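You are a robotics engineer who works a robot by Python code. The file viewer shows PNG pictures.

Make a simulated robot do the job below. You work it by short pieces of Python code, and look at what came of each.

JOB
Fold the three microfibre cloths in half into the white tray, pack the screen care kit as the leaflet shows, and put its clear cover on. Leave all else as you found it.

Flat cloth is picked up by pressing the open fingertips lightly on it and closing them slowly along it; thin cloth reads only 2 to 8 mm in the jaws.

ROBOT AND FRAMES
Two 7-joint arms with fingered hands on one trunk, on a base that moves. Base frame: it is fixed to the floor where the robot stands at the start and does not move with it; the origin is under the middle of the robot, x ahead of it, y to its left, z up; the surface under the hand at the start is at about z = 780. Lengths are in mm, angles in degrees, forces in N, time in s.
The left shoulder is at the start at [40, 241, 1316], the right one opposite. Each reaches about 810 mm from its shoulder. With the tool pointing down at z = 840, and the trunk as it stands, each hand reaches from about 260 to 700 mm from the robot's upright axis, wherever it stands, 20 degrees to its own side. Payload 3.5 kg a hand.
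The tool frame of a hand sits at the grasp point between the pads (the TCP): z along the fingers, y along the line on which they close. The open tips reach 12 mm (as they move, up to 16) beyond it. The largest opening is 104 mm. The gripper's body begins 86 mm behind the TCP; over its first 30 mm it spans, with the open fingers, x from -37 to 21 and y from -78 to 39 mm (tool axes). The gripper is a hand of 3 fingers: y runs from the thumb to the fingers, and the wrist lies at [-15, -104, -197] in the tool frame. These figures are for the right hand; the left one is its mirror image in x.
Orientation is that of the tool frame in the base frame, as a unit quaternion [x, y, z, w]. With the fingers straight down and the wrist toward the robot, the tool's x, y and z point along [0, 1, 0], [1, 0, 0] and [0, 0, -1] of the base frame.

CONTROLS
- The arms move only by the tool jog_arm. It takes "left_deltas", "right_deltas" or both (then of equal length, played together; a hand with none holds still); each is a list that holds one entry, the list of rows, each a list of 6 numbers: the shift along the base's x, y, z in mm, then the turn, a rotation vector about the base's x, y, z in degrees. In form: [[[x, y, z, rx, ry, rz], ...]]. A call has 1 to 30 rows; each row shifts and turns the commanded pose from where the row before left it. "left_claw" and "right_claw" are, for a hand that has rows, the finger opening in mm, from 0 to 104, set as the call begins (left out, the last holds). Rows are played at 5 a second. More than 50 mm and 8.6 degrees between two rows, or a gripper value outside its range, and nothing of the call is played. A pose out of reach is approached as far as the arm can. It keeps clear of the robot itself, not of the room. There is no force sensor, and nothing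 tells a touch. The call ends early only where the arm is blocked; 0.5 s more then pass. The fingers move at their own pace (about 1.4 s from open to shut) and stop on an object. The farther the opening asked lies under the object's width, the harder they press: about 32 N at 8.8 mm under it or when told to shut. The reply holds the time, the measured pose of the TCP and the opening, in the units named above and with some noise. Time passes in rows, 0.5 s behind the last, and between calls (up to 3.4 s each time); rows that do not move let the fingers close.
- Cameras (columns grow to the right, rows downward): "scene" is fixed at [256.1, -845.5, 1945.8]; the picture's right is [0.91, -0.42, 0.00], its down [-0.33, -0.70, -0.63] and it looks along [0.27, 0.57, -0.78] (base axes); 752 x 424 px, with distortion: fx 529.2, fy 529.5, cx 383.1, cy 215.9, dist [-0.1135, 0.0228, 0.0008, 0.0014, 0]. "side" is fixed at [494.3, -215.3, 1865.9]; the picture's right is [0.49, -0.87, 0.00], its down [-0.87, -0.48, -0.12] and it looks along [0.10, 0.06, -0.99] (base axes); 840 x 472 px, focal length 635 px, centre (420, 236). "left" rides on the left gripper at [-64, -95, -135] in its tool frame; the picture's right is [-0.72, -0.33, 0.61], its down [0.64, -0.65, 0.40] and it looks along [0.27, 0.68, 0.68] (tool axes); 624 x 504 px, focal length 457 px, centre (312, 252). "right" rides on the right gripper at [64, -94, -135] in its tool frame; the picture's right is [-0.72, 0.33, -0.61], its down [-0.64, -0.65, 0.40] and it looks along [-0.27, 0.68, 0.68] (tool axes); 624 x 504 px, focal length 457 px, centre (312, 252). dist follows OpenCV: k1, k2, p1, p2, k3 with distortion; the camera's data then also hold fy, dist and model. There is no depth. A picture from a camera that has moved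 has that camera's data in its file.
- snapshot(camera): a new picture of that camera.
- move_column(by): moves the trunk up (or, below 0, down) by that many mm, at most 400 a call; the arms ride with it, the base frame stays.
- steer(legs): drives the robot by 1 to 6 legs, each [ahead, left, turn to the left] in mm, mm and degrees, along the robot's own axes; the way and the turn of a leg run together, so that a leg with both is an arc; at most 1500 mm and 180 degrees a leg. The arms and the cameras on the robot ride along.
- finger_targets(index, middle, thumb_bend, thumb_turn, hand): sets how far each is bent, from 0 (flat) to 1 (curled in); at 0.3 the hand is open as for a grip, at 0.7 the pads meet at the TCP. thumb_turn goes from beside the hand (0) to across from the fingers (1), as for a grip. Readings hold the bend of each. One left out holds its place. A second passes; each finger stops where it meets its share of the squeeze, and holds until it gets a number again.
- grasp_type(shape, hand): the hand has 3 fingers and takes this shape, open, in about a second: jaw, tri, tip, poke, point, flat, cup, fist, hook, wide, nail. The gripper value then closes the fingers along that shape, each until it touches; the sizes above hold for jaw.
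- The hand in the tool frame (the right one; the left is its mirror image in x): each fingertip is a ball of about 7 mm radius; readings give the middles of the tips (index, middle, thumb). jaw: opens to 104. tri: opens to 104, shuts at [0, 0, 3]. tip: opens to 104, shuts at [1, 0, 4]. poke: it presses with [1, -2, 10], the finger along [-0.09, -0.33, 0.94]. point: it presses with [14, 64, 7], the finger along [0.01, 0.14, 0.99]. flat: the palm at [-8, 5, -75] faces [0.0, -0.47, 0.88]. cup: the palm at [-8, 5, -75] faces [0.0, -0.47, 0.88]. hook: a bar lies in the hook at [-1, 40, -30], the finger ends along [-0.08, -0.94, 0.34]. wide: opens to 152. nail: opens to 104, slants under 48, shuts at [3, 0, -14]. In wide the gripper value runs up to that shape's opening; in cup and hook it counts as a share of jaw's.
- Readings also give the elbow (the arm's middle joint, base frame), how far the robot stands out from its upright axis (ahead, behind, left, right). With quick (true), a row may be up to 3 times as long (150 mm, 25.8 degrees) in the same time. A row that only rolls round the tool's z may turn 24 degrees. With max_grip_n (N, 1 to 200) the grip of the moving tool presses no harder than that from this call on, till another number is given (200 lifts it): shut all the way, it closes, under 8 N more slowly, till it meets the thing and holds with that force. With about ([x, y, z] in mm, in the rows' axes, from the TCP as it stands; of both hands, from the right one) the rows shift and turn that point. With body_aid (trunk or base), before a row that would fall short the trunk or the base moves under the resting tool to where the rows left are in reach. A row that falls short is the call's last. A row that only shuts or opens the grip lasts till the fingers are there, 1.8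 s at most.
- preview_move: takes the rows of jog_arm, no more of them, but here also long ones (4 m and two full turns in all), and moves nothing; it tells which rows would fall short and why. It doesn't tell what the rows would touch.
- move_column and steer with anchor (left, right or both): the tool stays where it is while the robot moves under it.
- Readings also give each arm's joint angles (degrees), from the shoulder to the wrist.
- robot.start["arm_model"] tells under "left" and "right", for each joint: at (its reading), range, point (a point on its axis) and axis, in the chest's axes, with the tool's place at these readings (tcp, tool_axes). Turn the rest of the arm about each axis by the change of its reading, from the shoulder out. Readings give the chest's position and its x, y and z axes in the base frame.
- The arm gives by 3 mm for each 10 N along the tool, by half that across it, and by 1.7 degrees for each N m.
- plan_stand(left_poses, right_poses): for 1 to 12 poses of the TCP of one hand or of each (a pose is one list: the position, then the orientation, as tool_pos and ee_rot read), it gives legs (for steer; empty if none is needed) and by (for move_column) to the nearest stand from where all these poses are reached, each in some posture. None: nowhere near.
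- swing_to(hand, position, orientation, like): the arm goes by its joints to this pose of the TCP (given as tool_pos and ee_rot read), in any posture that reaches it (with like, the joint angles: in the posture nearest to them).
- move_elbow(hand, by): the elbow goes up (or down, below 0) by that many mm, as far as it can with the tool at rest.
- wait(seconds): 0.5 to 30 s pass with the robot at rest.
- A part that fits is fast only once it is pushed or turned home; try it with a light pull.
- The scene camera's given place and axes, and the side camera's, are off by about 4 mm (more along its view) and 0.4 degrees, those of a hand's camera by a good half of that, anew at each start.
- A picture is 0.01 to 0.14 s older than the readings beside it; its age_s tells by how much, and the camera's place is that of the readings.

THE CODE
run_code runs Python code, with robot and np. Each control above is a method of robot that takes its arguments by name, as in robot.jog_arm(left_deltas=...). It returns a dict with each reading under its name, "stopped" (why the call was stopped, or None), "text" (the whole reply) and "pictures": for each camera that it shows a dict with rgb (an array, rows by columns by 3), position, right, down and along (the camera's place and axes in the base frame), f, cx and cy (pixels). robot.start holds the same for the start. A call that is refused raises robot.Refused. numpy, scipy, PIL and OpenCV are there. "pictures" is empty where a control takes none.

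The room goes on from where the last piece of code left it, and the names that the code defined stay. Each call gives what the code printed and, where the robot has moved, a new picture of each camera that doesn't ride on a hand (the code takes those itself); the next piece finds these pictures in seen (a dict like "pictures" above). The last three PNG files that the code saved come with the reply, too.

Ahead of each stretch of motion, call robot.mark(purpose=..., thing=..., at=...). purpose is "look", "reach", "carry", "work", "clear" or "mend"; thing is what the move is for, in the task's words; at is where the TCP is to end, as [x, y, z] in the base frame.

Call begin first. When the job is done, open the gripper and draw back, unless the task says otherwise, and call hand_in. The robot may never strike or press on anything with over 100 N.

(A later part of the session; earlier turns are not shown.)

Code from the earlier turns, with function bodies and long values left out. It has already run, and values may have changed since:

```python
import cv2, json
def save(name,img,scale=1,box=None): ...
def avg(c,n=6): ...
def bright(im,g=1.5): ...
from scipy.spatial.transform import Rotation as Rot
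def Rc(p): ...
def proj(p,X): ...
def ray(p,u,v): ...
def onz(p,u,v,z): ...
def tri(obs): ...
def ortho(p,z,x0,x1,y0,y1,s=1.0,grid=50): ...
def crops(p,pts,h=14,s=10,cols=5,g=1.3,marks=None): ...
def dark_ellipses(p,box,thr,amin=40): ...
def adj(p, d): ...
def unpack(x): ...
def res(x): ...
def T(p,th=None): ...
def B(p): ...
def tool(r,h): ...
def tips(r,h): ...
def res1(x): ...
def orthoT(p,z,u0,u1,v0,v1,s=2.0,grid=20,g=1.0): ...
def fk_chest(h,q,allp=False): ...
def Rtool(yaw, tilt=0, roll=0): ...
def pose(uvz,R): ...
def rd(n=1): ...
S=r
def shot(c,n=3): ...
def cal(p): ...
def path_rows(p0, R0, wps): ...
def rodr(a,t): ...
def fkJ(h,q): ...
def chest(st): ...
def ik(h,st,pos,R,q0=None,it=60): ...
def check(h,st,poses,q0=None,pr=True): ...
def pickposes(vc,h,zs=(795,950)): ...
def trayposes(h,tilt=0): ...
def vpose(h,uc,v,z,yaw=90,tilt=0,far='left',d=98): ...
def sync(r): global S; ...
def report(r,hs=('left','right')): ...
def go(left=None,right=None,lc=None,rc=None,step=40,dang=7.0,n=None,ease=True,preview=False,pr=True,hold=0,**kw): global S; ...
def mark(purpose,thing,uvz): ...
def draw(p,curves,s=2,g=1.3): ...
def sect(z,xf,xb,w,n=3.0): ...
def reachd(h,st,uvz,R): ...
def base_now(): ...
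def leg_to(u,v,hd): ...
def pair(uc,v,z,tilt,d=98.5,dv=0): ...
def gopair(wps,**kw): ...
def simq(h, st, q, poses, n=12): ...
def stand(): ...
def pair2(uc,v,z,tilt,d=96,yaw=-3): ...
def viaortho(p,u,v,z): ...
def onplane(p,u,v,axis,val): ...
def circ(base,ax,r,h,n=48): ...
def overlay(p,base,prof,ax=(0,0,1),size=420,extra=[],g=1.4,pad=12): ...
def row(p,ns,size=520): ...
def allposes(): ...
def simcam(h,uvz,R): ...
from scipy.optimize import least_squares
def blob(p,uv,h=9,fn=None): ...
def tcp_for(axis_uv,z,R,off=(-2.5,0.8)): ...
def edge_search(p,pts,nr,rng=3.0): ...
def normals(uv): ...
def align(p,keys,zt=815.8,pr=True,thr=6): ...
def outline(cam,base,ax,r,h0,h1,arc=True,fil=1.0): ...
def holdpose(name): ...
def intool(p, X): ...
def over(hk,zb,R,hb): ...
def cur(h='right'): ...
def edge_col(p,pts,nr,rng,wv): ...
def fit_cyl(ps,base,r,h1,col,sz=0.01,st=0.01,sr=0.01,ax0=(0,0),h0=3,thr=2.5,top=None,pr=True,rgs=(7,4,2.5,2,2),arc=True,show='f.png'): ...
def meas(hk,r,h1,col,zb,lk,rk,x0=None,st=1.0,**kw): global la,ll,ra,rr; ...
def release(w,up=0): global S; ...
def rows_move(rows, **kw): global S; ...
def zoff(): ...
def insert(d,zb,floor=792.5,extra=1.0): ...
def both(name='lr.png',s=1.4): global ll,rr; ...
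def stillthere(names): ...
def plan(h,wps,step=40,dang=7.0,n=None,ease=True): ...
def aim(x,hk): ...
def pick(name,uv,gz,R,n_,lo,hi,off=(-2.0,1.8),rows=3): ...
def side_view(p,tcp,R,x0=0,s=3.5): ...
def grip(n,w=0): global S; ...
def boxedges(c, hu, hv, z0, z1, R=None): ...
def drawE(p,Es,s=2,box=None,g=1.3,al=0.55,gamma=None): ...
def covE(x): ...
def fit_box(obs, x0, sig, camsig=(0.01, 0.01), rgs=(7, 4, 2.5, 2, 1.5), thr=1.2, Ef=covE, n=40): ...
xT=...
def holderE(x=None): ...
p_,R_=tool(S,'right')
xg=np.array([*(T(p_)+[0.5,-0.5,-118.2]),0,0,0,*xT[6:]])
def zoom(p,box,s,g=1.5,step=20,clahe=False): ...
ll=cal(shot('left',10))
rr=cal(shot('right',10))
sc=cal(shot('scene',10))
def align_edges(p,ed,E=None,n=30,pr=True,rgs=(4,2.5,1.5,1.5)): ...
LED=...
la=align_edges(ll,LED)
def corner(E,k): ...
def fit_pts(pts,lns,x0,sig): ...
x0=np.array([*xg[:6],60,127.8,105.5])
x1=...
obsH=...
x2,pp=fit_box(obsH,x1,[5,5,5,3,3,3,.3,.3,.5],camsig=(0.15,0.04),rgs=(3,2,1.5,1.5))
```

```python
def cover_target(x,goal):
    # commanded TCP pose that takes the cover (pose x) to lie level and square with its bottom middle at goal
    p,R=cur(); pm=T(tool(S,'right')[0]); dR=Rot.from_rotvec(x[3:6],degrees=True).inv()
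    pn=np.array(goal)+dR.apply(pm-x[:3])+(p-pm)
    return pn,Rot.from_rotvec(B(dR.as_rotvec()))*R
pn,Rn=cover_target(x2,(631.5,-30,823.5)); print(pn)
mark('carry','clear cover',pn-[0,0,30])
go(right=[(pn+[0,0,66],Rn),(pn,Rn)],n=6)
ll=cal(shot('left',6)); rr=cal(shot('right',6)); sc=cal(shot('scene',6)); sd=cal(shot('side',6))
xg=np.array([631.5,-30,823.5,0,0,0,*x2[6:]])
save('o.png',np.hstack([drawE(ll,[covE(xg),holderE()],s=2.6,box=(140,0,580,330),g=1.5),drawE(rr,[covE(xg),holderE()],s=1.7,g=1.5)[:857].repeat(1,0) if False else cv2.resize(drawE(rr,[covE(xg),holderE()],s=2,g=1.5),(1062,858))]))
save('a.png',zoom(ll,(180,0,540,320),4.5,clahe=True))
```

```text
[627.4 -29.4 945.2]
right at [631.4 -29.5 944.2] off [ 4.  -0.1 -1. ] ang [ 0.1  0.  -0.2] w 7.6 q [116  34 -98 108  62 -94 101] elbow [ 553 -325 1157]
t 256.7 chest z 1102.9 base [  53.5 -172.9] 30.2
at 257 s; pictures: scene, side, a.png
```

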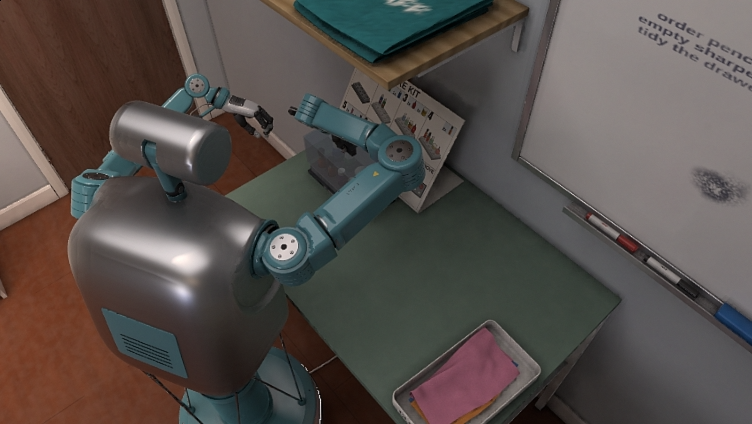

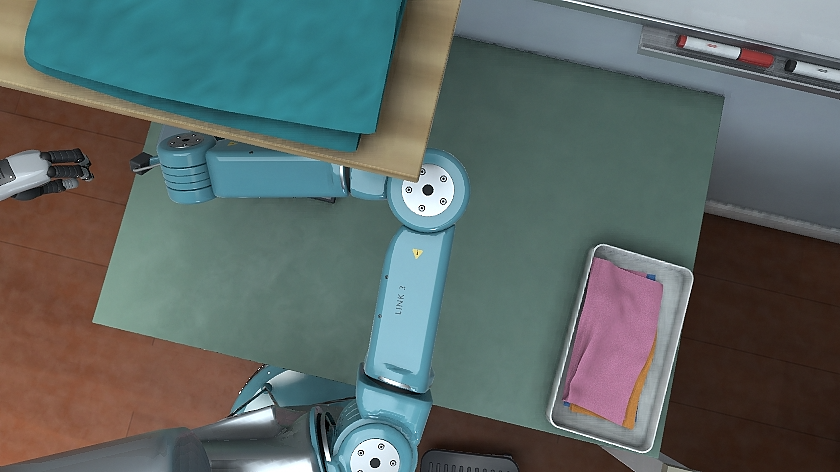

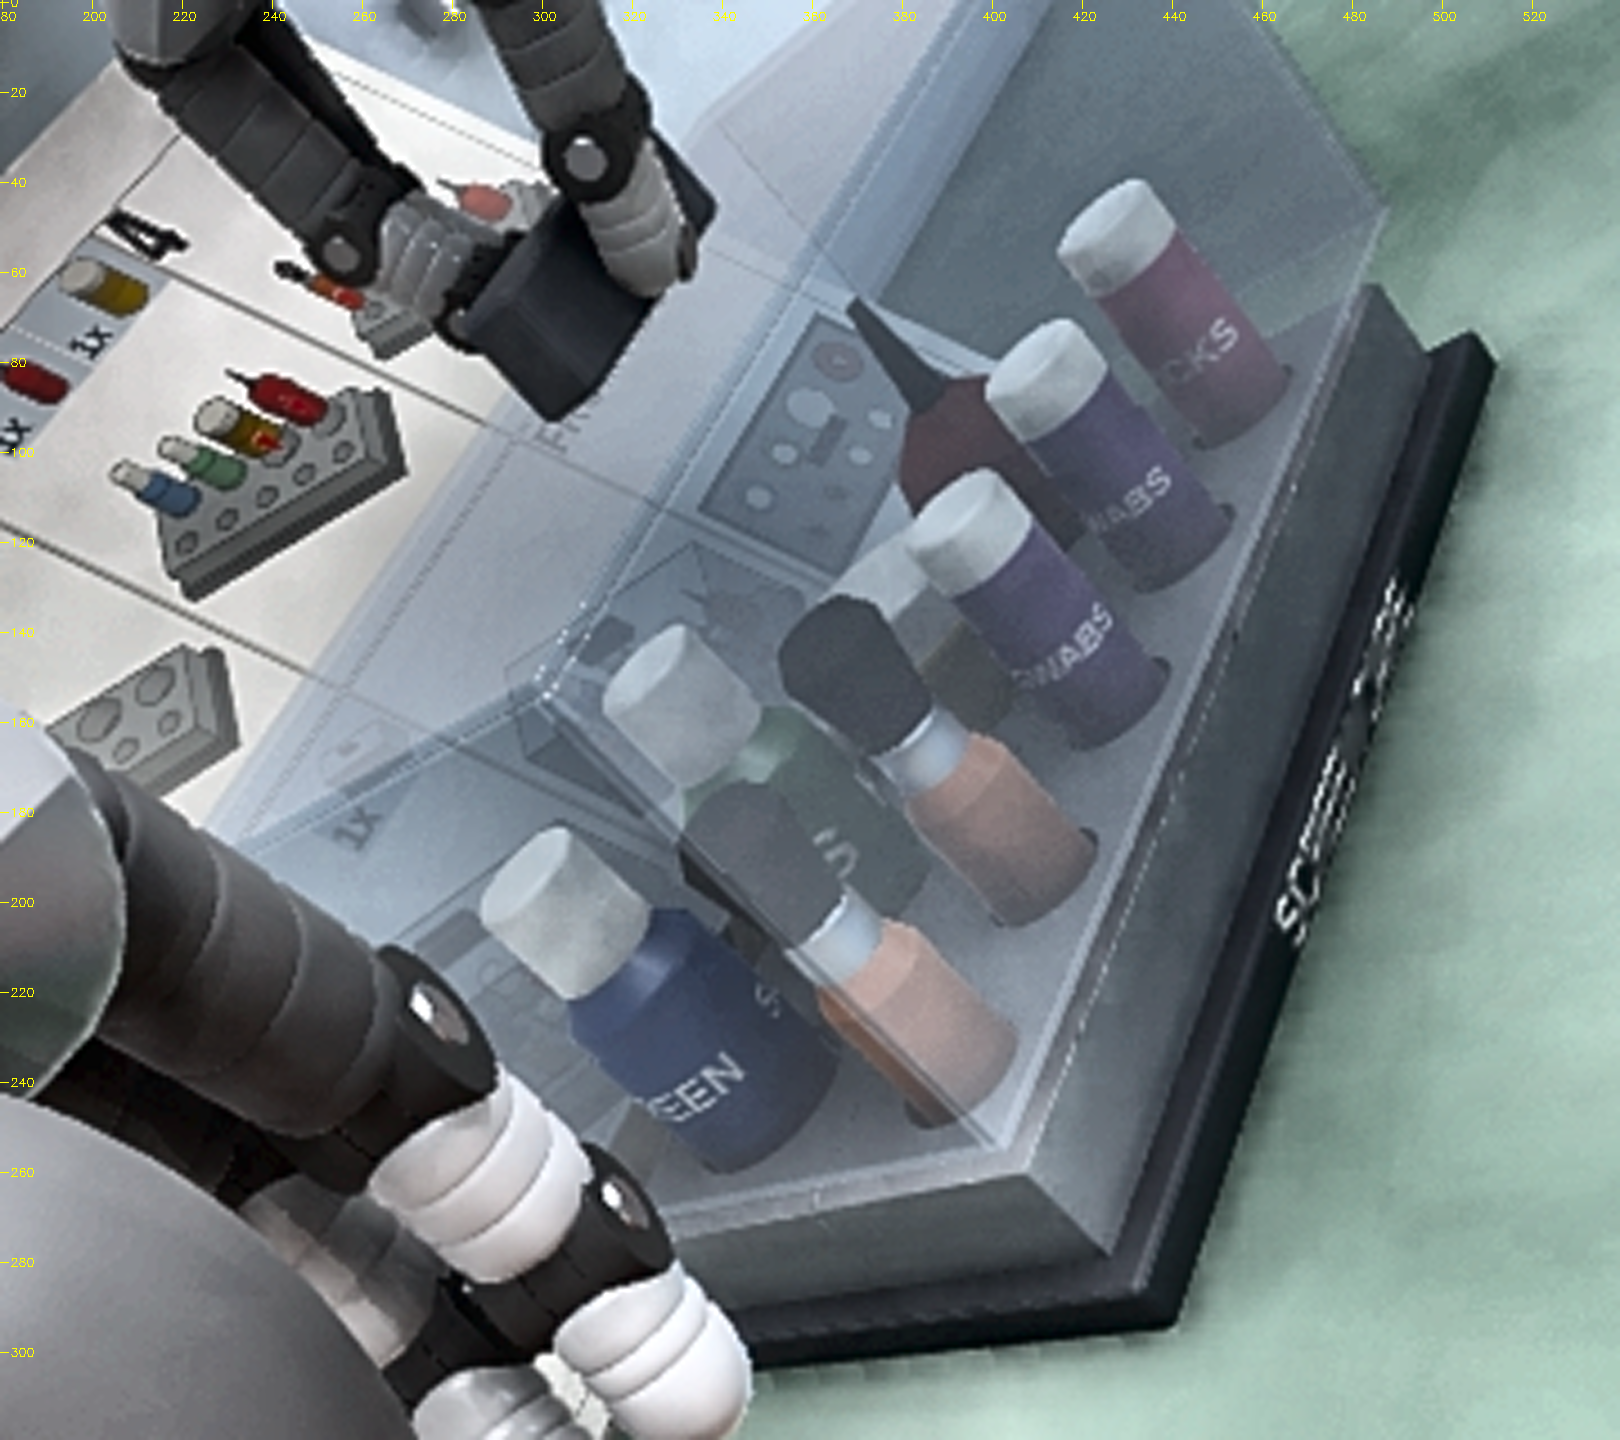

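```python
LED2=[('vFL',.1,.9),('bF',.02,.98),('bL',.03,.7),('fbF',.02,.98),('fbL',.03,.6),('vFR',.15,.9),('fvFR',.1,.9),('fvFL',.1,.9)]
la=align_edges(ll,LED2)
xg=np.array([631.5,-30,825.5,0,0,0,*x2[6:]])
x1=fit_pts([(la,'bFR',(488,46)),(la,'tFL',(297.5,151)),(la,'tBR',(335,28)),(rr,'tBL',(123.5,58.5)),(rr,'tBR',(487,406))],[(la,'tB',(228,180)),(la,'vFR',(458,0))],xg,np.array([20,20,20,10,10,10,.1,.1,.1]))
obsH=[(la,[('vFR',.03,.4),('bF',.88,.99),('tB',.08,.42),('tR',.35,.95),('tL',.05,.75),('vFL',.55,.97)]),(rr,[('tB',.01,.55),('tL',.55,.98),('tR',.6,.97),('tB',.94,.99)]),(sc,[('tL',.03,.55),('vFL',.1,.9)])]
x3,pp=fit_box(obsH,x1,[5,5,5,3,3,3,.2,.2,.3],camsig=(0.15,0.04),rgs=(3,2,1.5,1.5))
save('c1.png',drawE(pp[0],[covE(x3),holderE()],s=3.6,box=(180,0,540,320),g=1.6,al=0.45))
save('c2.png',drawE(pp[1],[covE(x3),holderE()],s=2,g=1.5,al=0.45))
```

```text
left align [-0.   0.  -2.5  0.   0.1 -0.4] n 239 med 0.45
[629.7, -29.7, 826.3, 0.0, 0.5, -0.2, 60.6, 128.1, 105.5] [ 0.8  0.8 -1.1 -0.   0.5 -0.5 -0.7  1.2  0.6 -0.3 -1.  -1. ]
box [630.81, -29.77, 826.5, 0.05, -0.24, -0.23, 60.52, 128.0, 105.49] n 457 med 0.16
  left [-0.1, 0.0, -0.0, -0.0, -0.0, 0.0] {'vFR': (40, 0.1), 'bF': (39, 0.2), 'tB': (40, 0.2), 'tR': (21, 1.3), 'tL': (40, 0.1), 'vFL': (40, 0.2)}
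  right [0.0, 0.1, 0.0, -0.0, 0.0, -0.0] {'tB': (40, 0.1), 'tL': (39, 0.3), 'tR': (40, 0.1)}
  scene [-0.0, -0.0, -0.0, 0.0, -0.0, -0.0] {'tL': (39, 0.3), 'vFL': (40, 0.1)}
at 257 s; pictures: c1.png, c2.png
```

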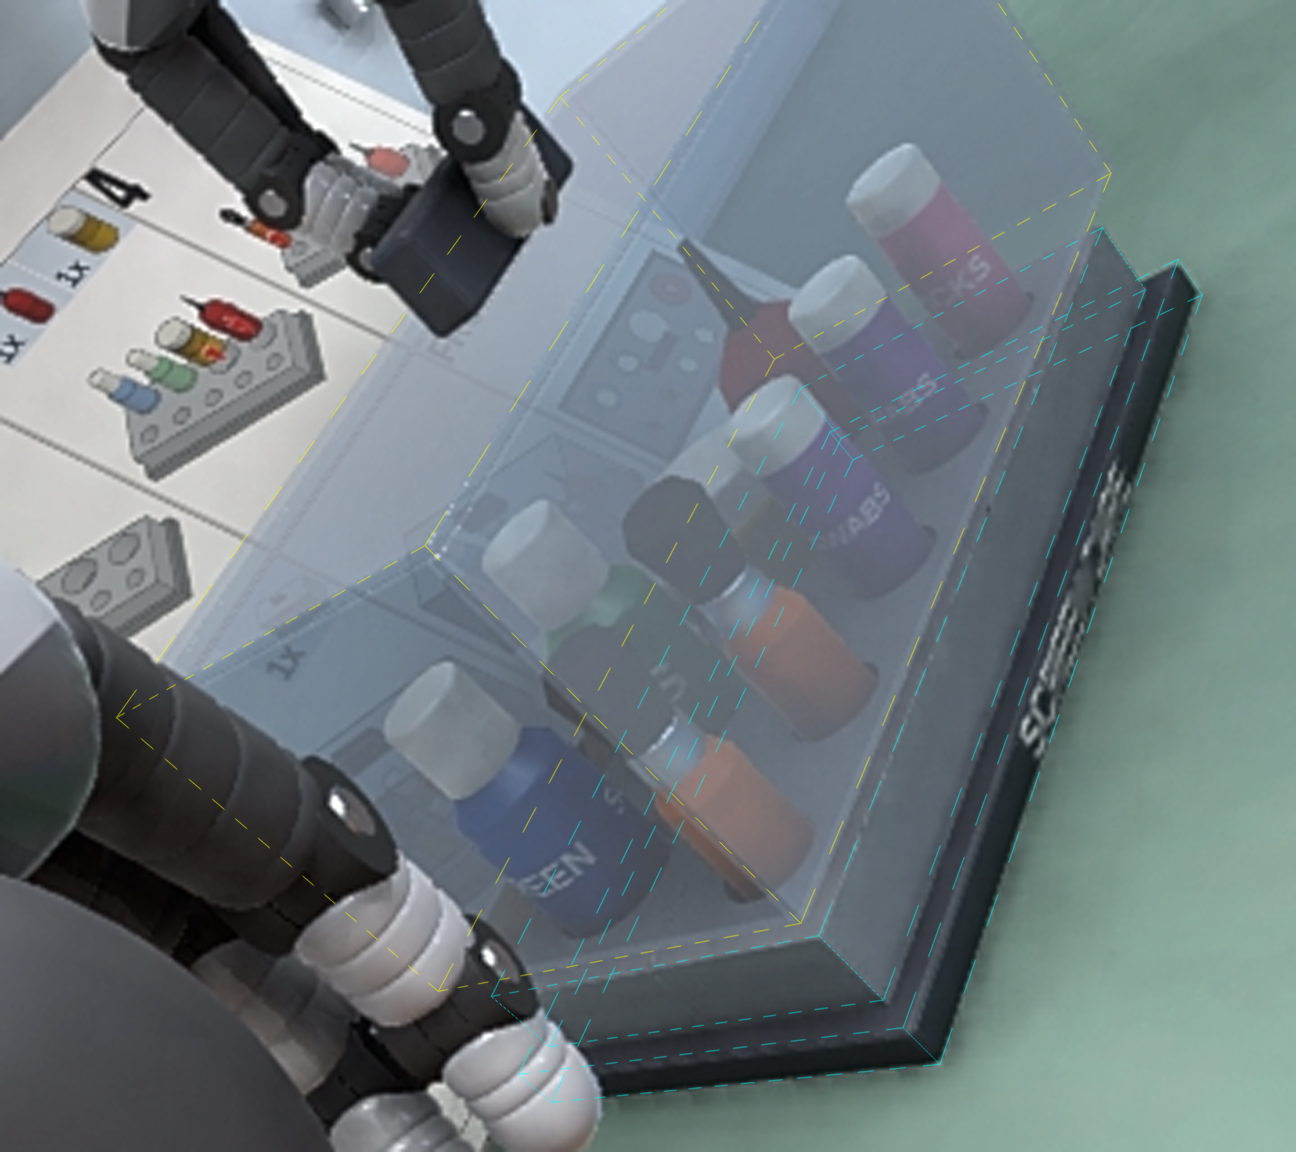

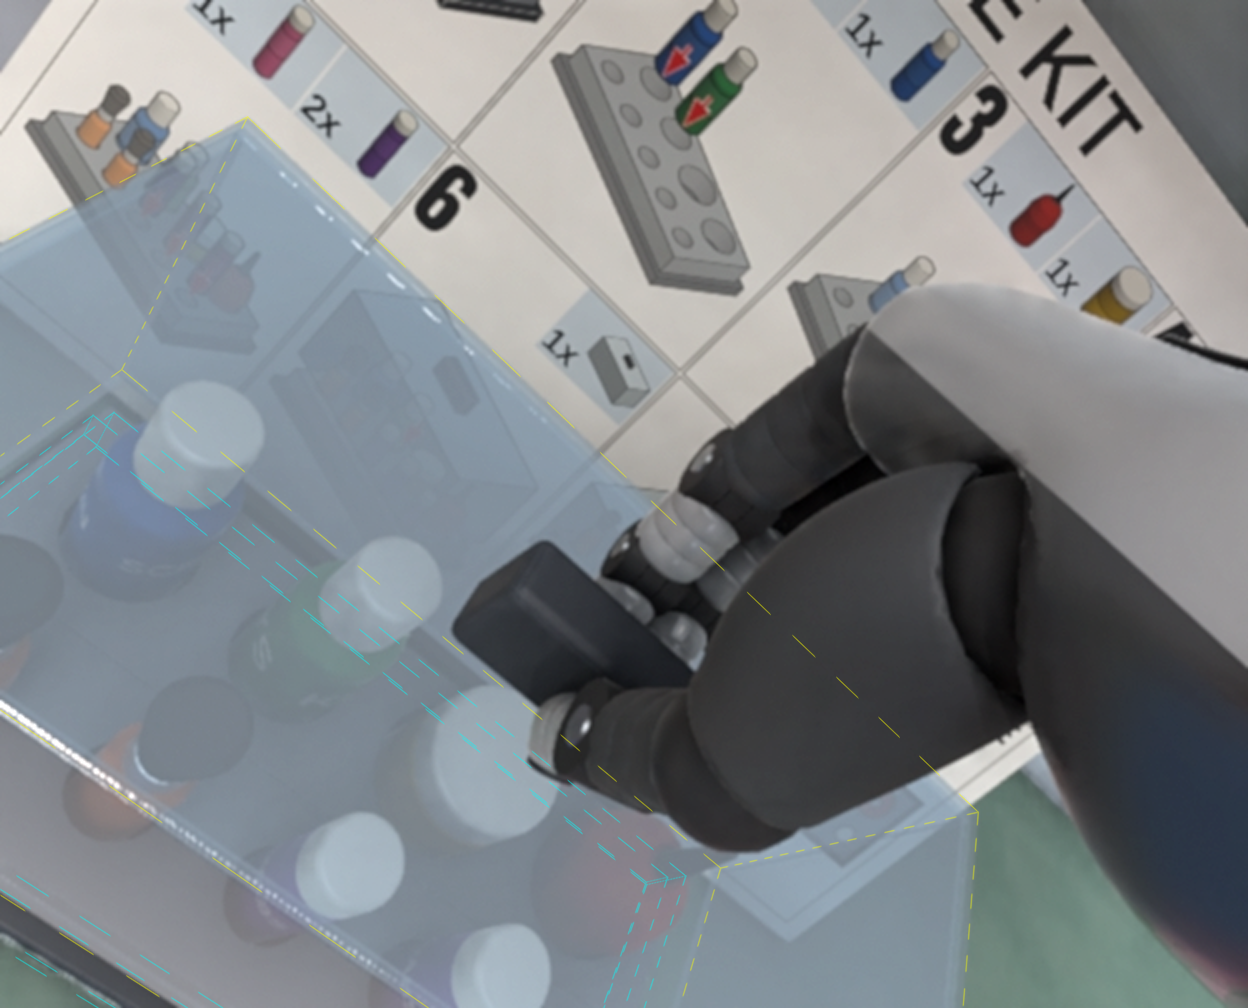

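```python
save('c1.png',np.hstack([zoom(rr,(0,170,160,330),5,g=1.4,clahe=True),drawE(rr,[holderE()],s=5,box=(0,170,160,330),g=1.5)]))
save('c2.png',np.hstack([zoom(rr,(0,400,160,504),5,g=1.4,clahe=True),drawE(rr,[holderE(),covE(x3)],s=5,box=(0,400,160,504),g=1.5)]))
obsL=[(la,[('vFR',.03,.4),('bF',.88,.99),('tB',.08,.42),('tR',.35,.95),('tL',.05,.75),('vFL',.55,.97),('bF',.02,.4),('bL',.03,.55)]),(sc,[('tL',.03,.55),('vFL',.1,.9)])]
x4,pp=fit_box(obsL,x3,[5,5,5,3,3,3,.2,.2,.3],camsig=(0.1,0.03),rgs=(1.5,1.5,1.2))
```

```text
box [630.83, -30.93, 826.12, -0.25, -0.15, -0.29, 60.45, 127.83, 106.22] n 377 med 0.19
  left [0.0, -0.0, 0.0, 0.0, 0.0, 0.0] {'vFR': (40, 0.2), 'bF': (40, 0.2), 'tB': (40, 0.1), 'tR': (20, 0.5), 'tL': (40, 0.2), 'vFL': (40, 0.2), 'bL': (40, 0.2)}
  scene [-0.0, -0.0, -0.0, 0.0, -0.0, -0.0] {'tL': (39, 0.2), 'vFL': (40, 0.1)}
at 257 s; pictures: c1.png, c2.png
```

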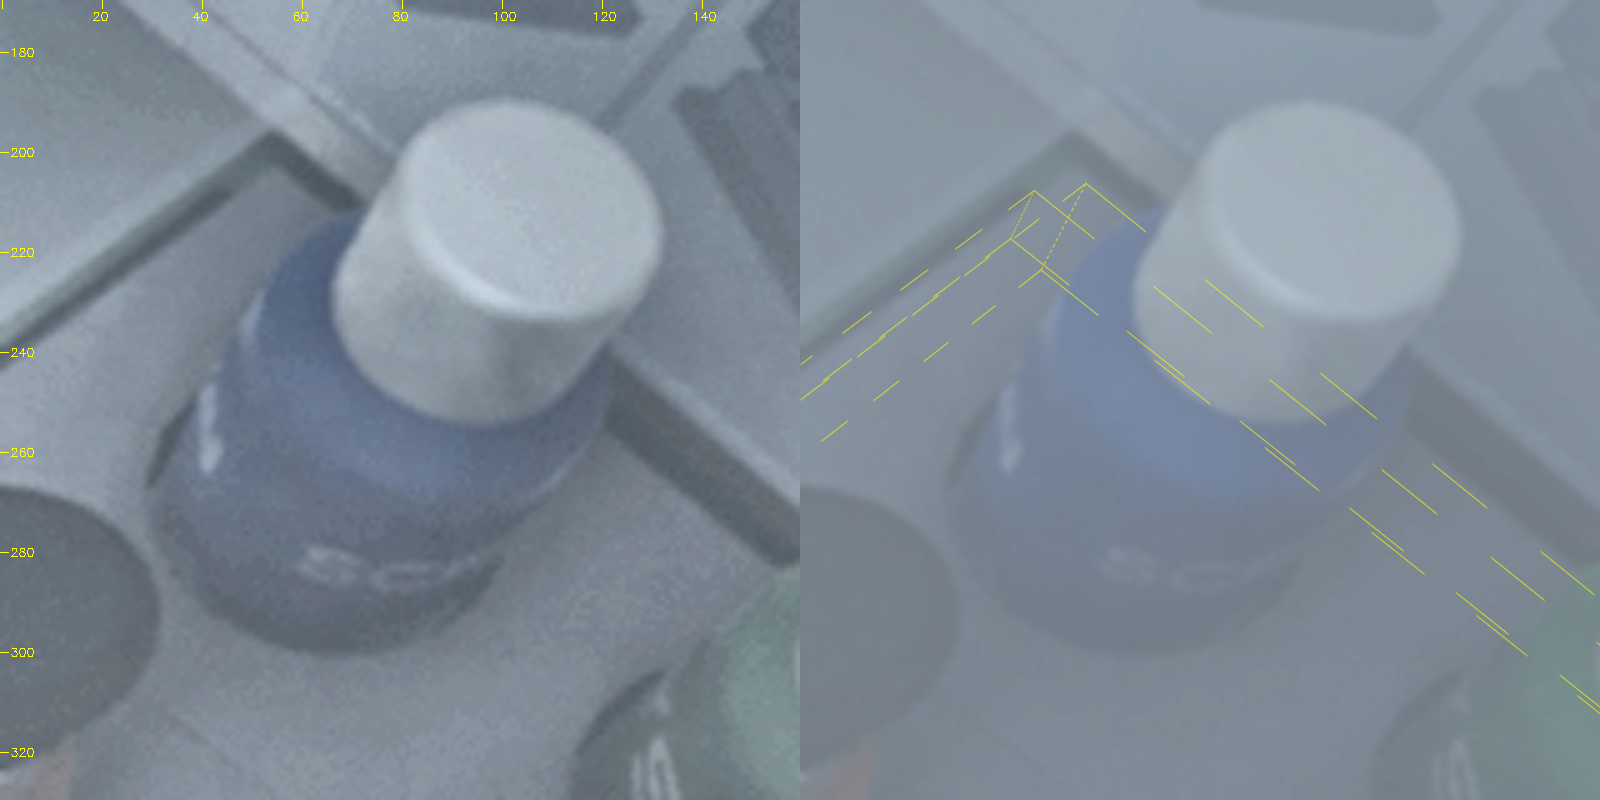

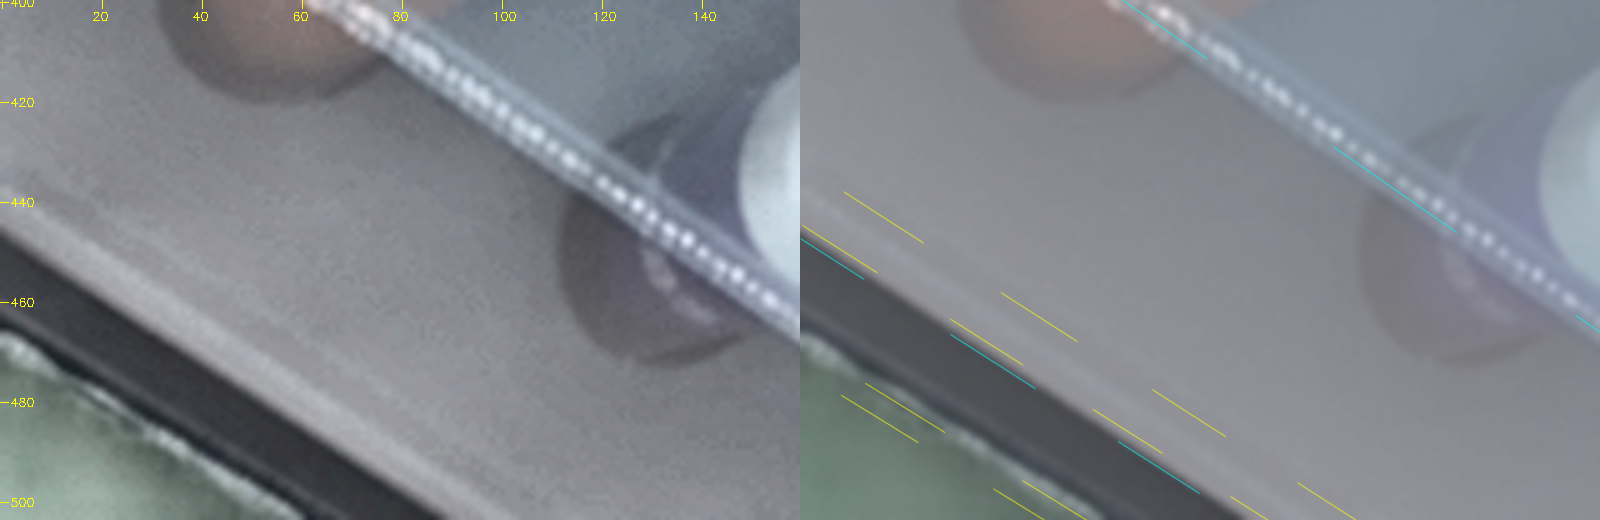

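```python
E=holderE()
def f(z):
    q=adj(rr,z); r=list(proj(q,B(corner(E,'tBL')))[0]-(55,202))
    for k,uv in[('tL',(0,244)),('tB',(122,255)),('tB',(156,283)),('fbF',(0,470.5)),('fbF',(54,503.5))]:
        a,b=proj(q,B(np.array(E[k]))); t=(b-a)/np.linalg.norm(b-a); r.append((uv[0]-a[0])*t[1]-(uv[1]-a[1])*t[0])
    return np.concatenate([r,z[:3]/1.2,z[3:]/0.3])
s=least_squares(f,np.zeros(6)); print(np.round(s.x,2),np.round(s.fun[:7],1)); ra=adj(rr,s.x)
obsH=obsL+[(ra,[('tB',.01,.55),('tL',.55,.98),('tR',.6,.97),('tB',.94,.99),('bF',.32,.42)])]
x1=fit_pts([(la,'bFR',(488,46)),(la,'tFL',(297.5,151)),(la,'tBR',(335,28)),(la,'bFL',(402.5,255.5)),(ra,'tBL',(123.5,58.5)),(ra,'tBR',(487,406))],[(la,'tB',(228,180)),(la,'vFR',(458,0)),(ra,'bF',(0,445.5)),(ra,'bF',(88,503))],x4,np.array([20,20,20,10,10,10,.3,.3,.3]))
x5,pp=fit_box(obsH,x1,[5,5,5,3,3,3,.2,.2,.3],camsig=(0.1,0.03),rgs=(2,1.5,1.2))
```

```text
[-0.1  0.9  0.6 -0.3  0.1 -0.1] [ 0.5  0.  -0.1  0.7  0.4 -0.2 -0.1]
[629.6, -31.1, 825.3, -0.1, 0.6, -0.5, 60.2, 127.8, 106.0] [ 1.4  0.7 -0.4  0.3  1.5 -1.2  0.8  0.   0.5 -0.3  0.6 -1.5  0.1 -0.5  0.6 -0.3]
box [629.93, -30.97, 825.44, -0.2, -0.12, -0.47, 60.08, 127.49, 106.34] n 575 med 0.14
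  left [0.1, 0.0, -0.0, -0.0, 0.1, 0.0] {'vFR': (40, 0.2), 'bF': (40, 0.2), 'tB': (40, 0.1), 'tR': (20, 0.6), 'tL': (40, 0.1), 'vFL': (40, 0.1), 'bL': (40, 0.1)}
  scene [-0.0, 0.0, -0.0, -0.0, -0.0, -0.0] {'tL': (39, 0.2), 'vFL': (40, 0.1)}
  right [0.0, -0.1, -0.0, 0.0, 0.0, -0.0] {'tB': (40, 0.1), 'tL': (39, 0.2), 'tR': (40, 0.1), 'bF': (40, 0.1)}
at 257 s; pictures: none, as the robot has not moved
```

```python
xx=x5.copy(); xx[3:6]=[-0.1,0,-0.38]
pn,Rn=cover_target(xx,(631.3,-30.1,821)); z0=zoff()
mark('carry','clear cover',pn-[0,0,28])
go(right=[(pn,Rn),(pn-[0,0,11],Rn)],n=3)
print('give',zoff()-z0)
assert zoff()-z0<2.5
rows_move([(0,0,-7),(0,0,-6),(0,0,-4)]); print('give',zoff()-z0)
ll=cal(shot('left',6)); rr=cal(shot('right',6)); sc=cal(shot('scene',6))
LED3=[('fbF',.02,.98),('fbL',.03,.6),('fvFR',.1,.9),('fvFL',.1,.9),('ftR',.01,.06)]
la=align_edges(ll,LED3)
xg=np.array([631.5,-30,793.5,0,0,0,*x5[6:]])
save('c1.png',drawE(la,[covE(xg),holderE()],s=3.6,box=(180,0,540,320),g=1.6,al=0.45))
```

```text
right at [630.5 -29.4 928.4] off [ 1.7 -0.7 -1.4] ang [-0.   0.2 -0.1] w 7.6 q [114  34 -99 108  60 -92 101] elbow [ 557 -324 1148]
t 257.7 chest z 1102.8 base [  53.6 -172.8] 30.2
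give -0.3574481671380454
right at [630.7 -30.1 912.4] off [ 1.9 -1.4 -0.4] ang [ 0.1  0.1 -0.1] w 7.7 q [ 112   34 -100  108   58  -92  102] elbow [ 558 -324 1136]
t 258.7 chest z 1102.8 base [  53.6 -172.8] 30.2
give 0.6425518328619546
left align [ 0.   0.4 -3.7 -0.   0.1 -0.6] n 149 med 0.17
at 259 s; pictures: scene, side, c1.png
```

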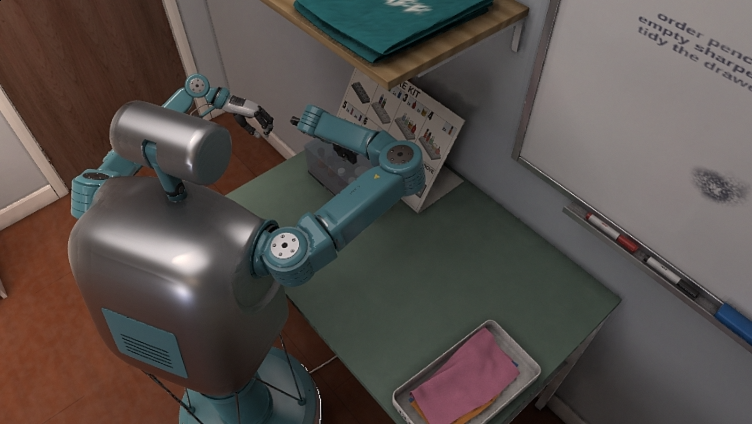

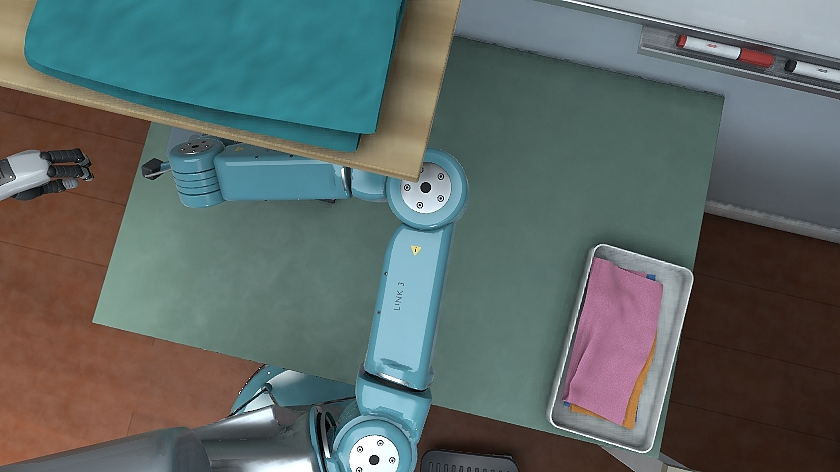

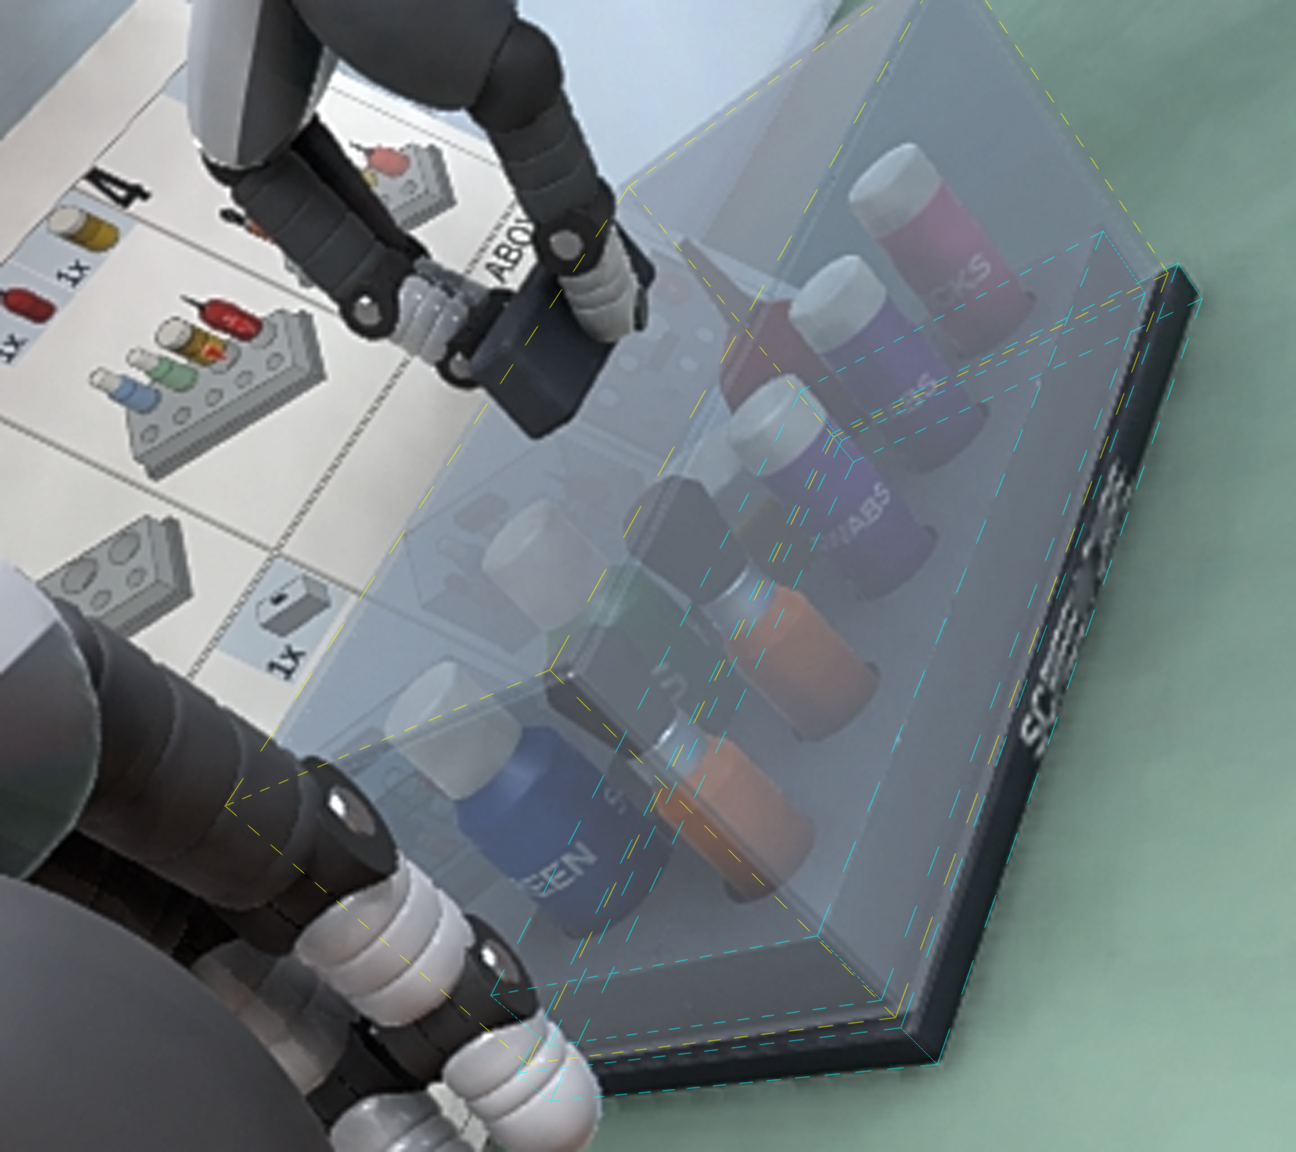

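```python
l_set=ll; r_set=rr; p,R=cur()
mark('work','clear cover',p-[0,0,7])
rows_move([(0,0,-3.5),(0,0,-3.5),(0,0,0)]); print('give',zoff()-z0)
l_pr=cal(shot('left',6)); r_pr=cal(shot('right',6))
def shift(a,b,box):
    A=cv2.cvtColor(a['rgb'],cv2.COLOR_RGB2GRAY).astype(np.float32)[box[1]:box[3],box[0]:box[2]]; Bm=cv2.cvtColor(b['rgb'],cv2.COLOR_RGB2GRAY).astype(np.float32)[box[1]:box[3],box[0]:box[2]]
    M=np.eye(2,3,dtype=np.float32); cc,M=cv2.findTransformECC(A,Bm,M,cv2.MOTION_TRANSLATION,(3,200,1e-6),None,3); return np.round(M[:,2],2),round(cc,3)
BX={'leaflet':(190,90,270,170),'holder':(452,170,490,215),'pink':(412,36,445,62),'handle':(315,100,345,128)}
def cmp(a,b): print({k:shift(a,b,bx) for k,bx in BX.items()})
cmp(l_set,l_pr)
save('c1.png',np.hstack([zoom(q,(380,230,460,305),9,g=2.2) for q in(l_set,l_pr)]))
save('c2.png',np.hstack([zoom(q,(460,40,530,115),9,g=2.2) for q in(l_set,l_pr)]))
```

```text
right at [630.3 -28.4 912.1] off [1.5 0.3 6.3] ang [ 0.2  0.1 -0.1] w 7.9 q [ 112   34 -100  108   58  -91  103] elbow [ 558 -322 1135]
t 259.8 chest z 1104.1 base [  53.6 -172.8] 30.2
give 7.342551832862
{'leaflet': (array([-0.2,  0.2], dtype=float32), 0.986), 'holder': (array([-0.4,  0.3], dtype=float32), 0.868), 'pink': (array([-0.5,  0.6], dtype=float32), 0.944), 'handle': (array([0.5, 1.1], dtype=float32), 0.994)}
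at 260 s; pictures: scene, side, c1.png, c2.png
```

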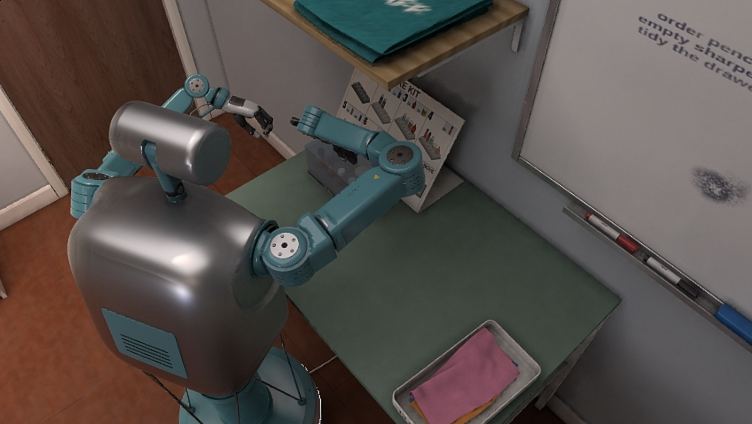

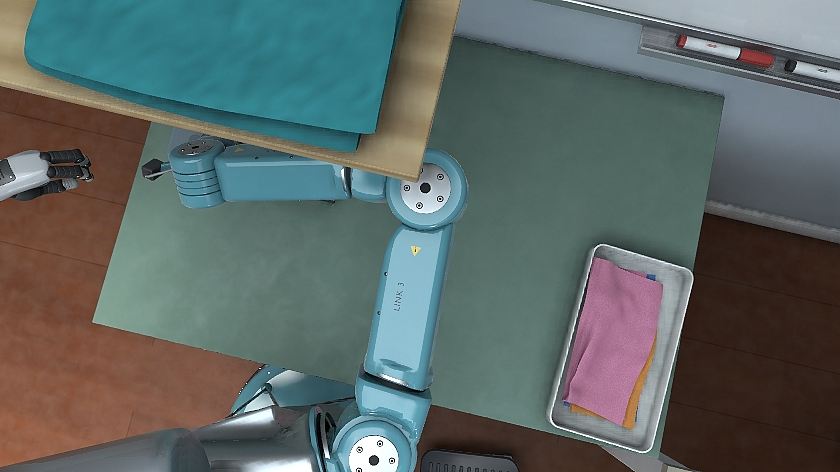

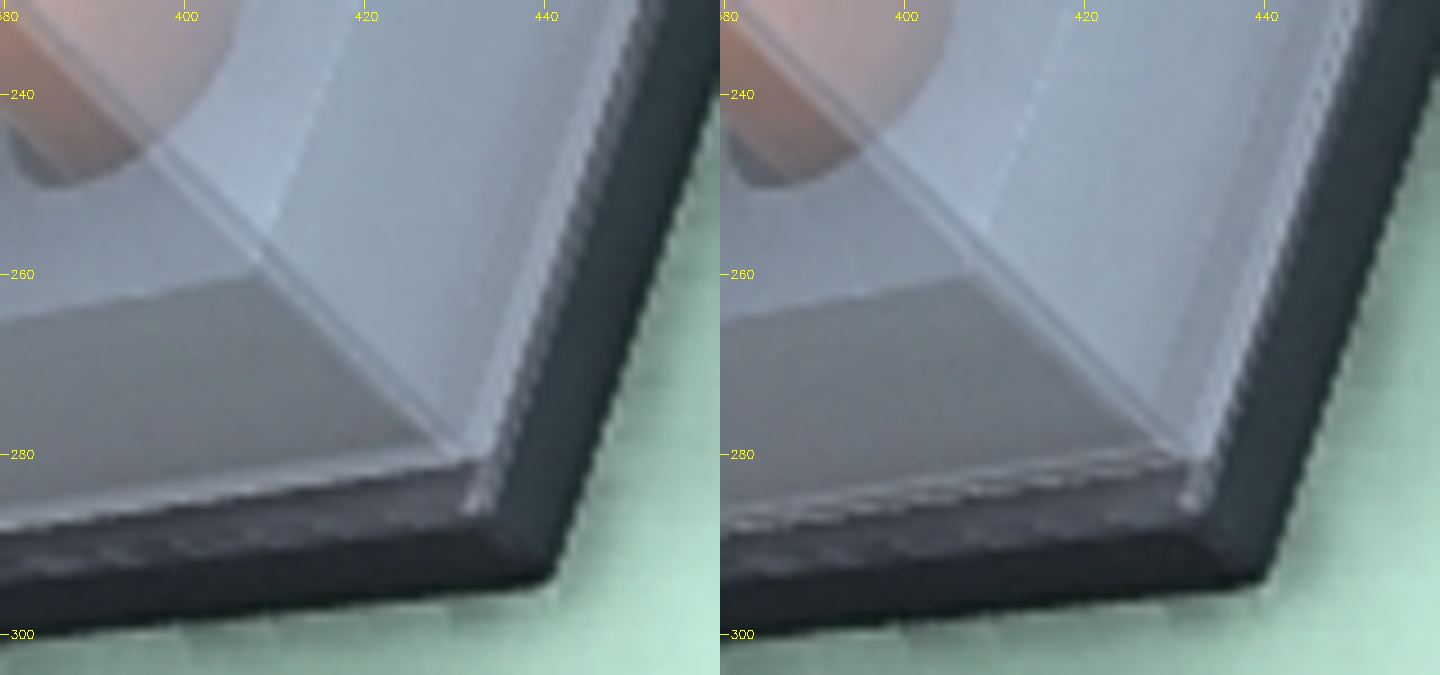

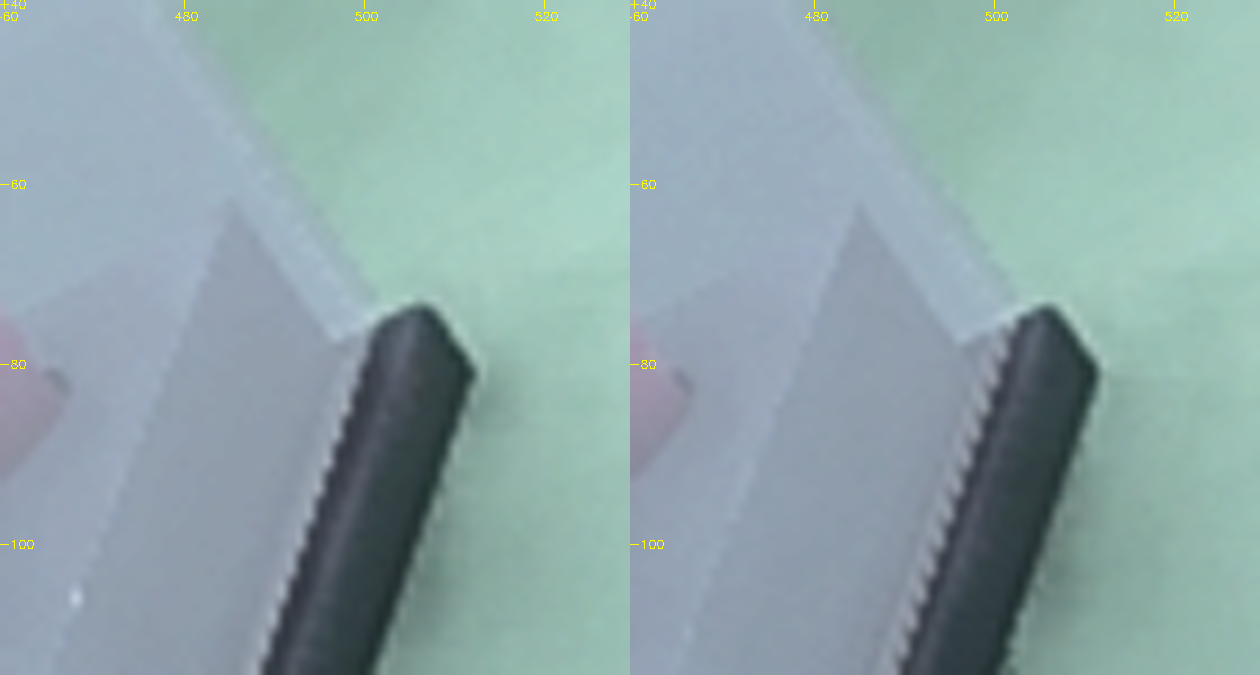

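```python
p,R=cur()
mark('work','clear cover',p+[0,0,10.5])
rows_move([(0,0,6),(0,0,4.5)]); print('give',zoff()-z0)
l_pu=cal(shot('left',6)); r_pu=cal(shot('right',6))
cmp(l_pr,l_pu)
save('c1.png',np.hstack([zoom(q,(380,230,460,305),9,g=2.2) for q in(l_pr,l_pu)]))
save('c2.png',np.hstack([zoom(q,(460,40,530,115),9,g=2.2) for q in(l_pr,l_pu)]))
```

```text
right at [630.1 -28.9 915.4] off [ 1.3 -0.2 -0.9] ang [-0.2  0.2 -0.1] w 7.0 q [112  34 -99 108  59 -92 102] elbow [ 559 -325 1138]
t 260.5 chest z 1103.9 base [  53.6 -172.8] 30.2
give 0.1425518328619546
{'leaflet': (array([0.3, 0. ], dtype=float32), 0.981), 'holder': (array([0.1, 0.1], dtype=float32), 0.85), 'pink': (array([ 0.6, -0.1], dtype=float32), 0.946), 'handle': (array([-2.5, -3. ], dtype=float32), 0.966)}
at 261 s; pictures: scene, side, c1.png, c2.png
```

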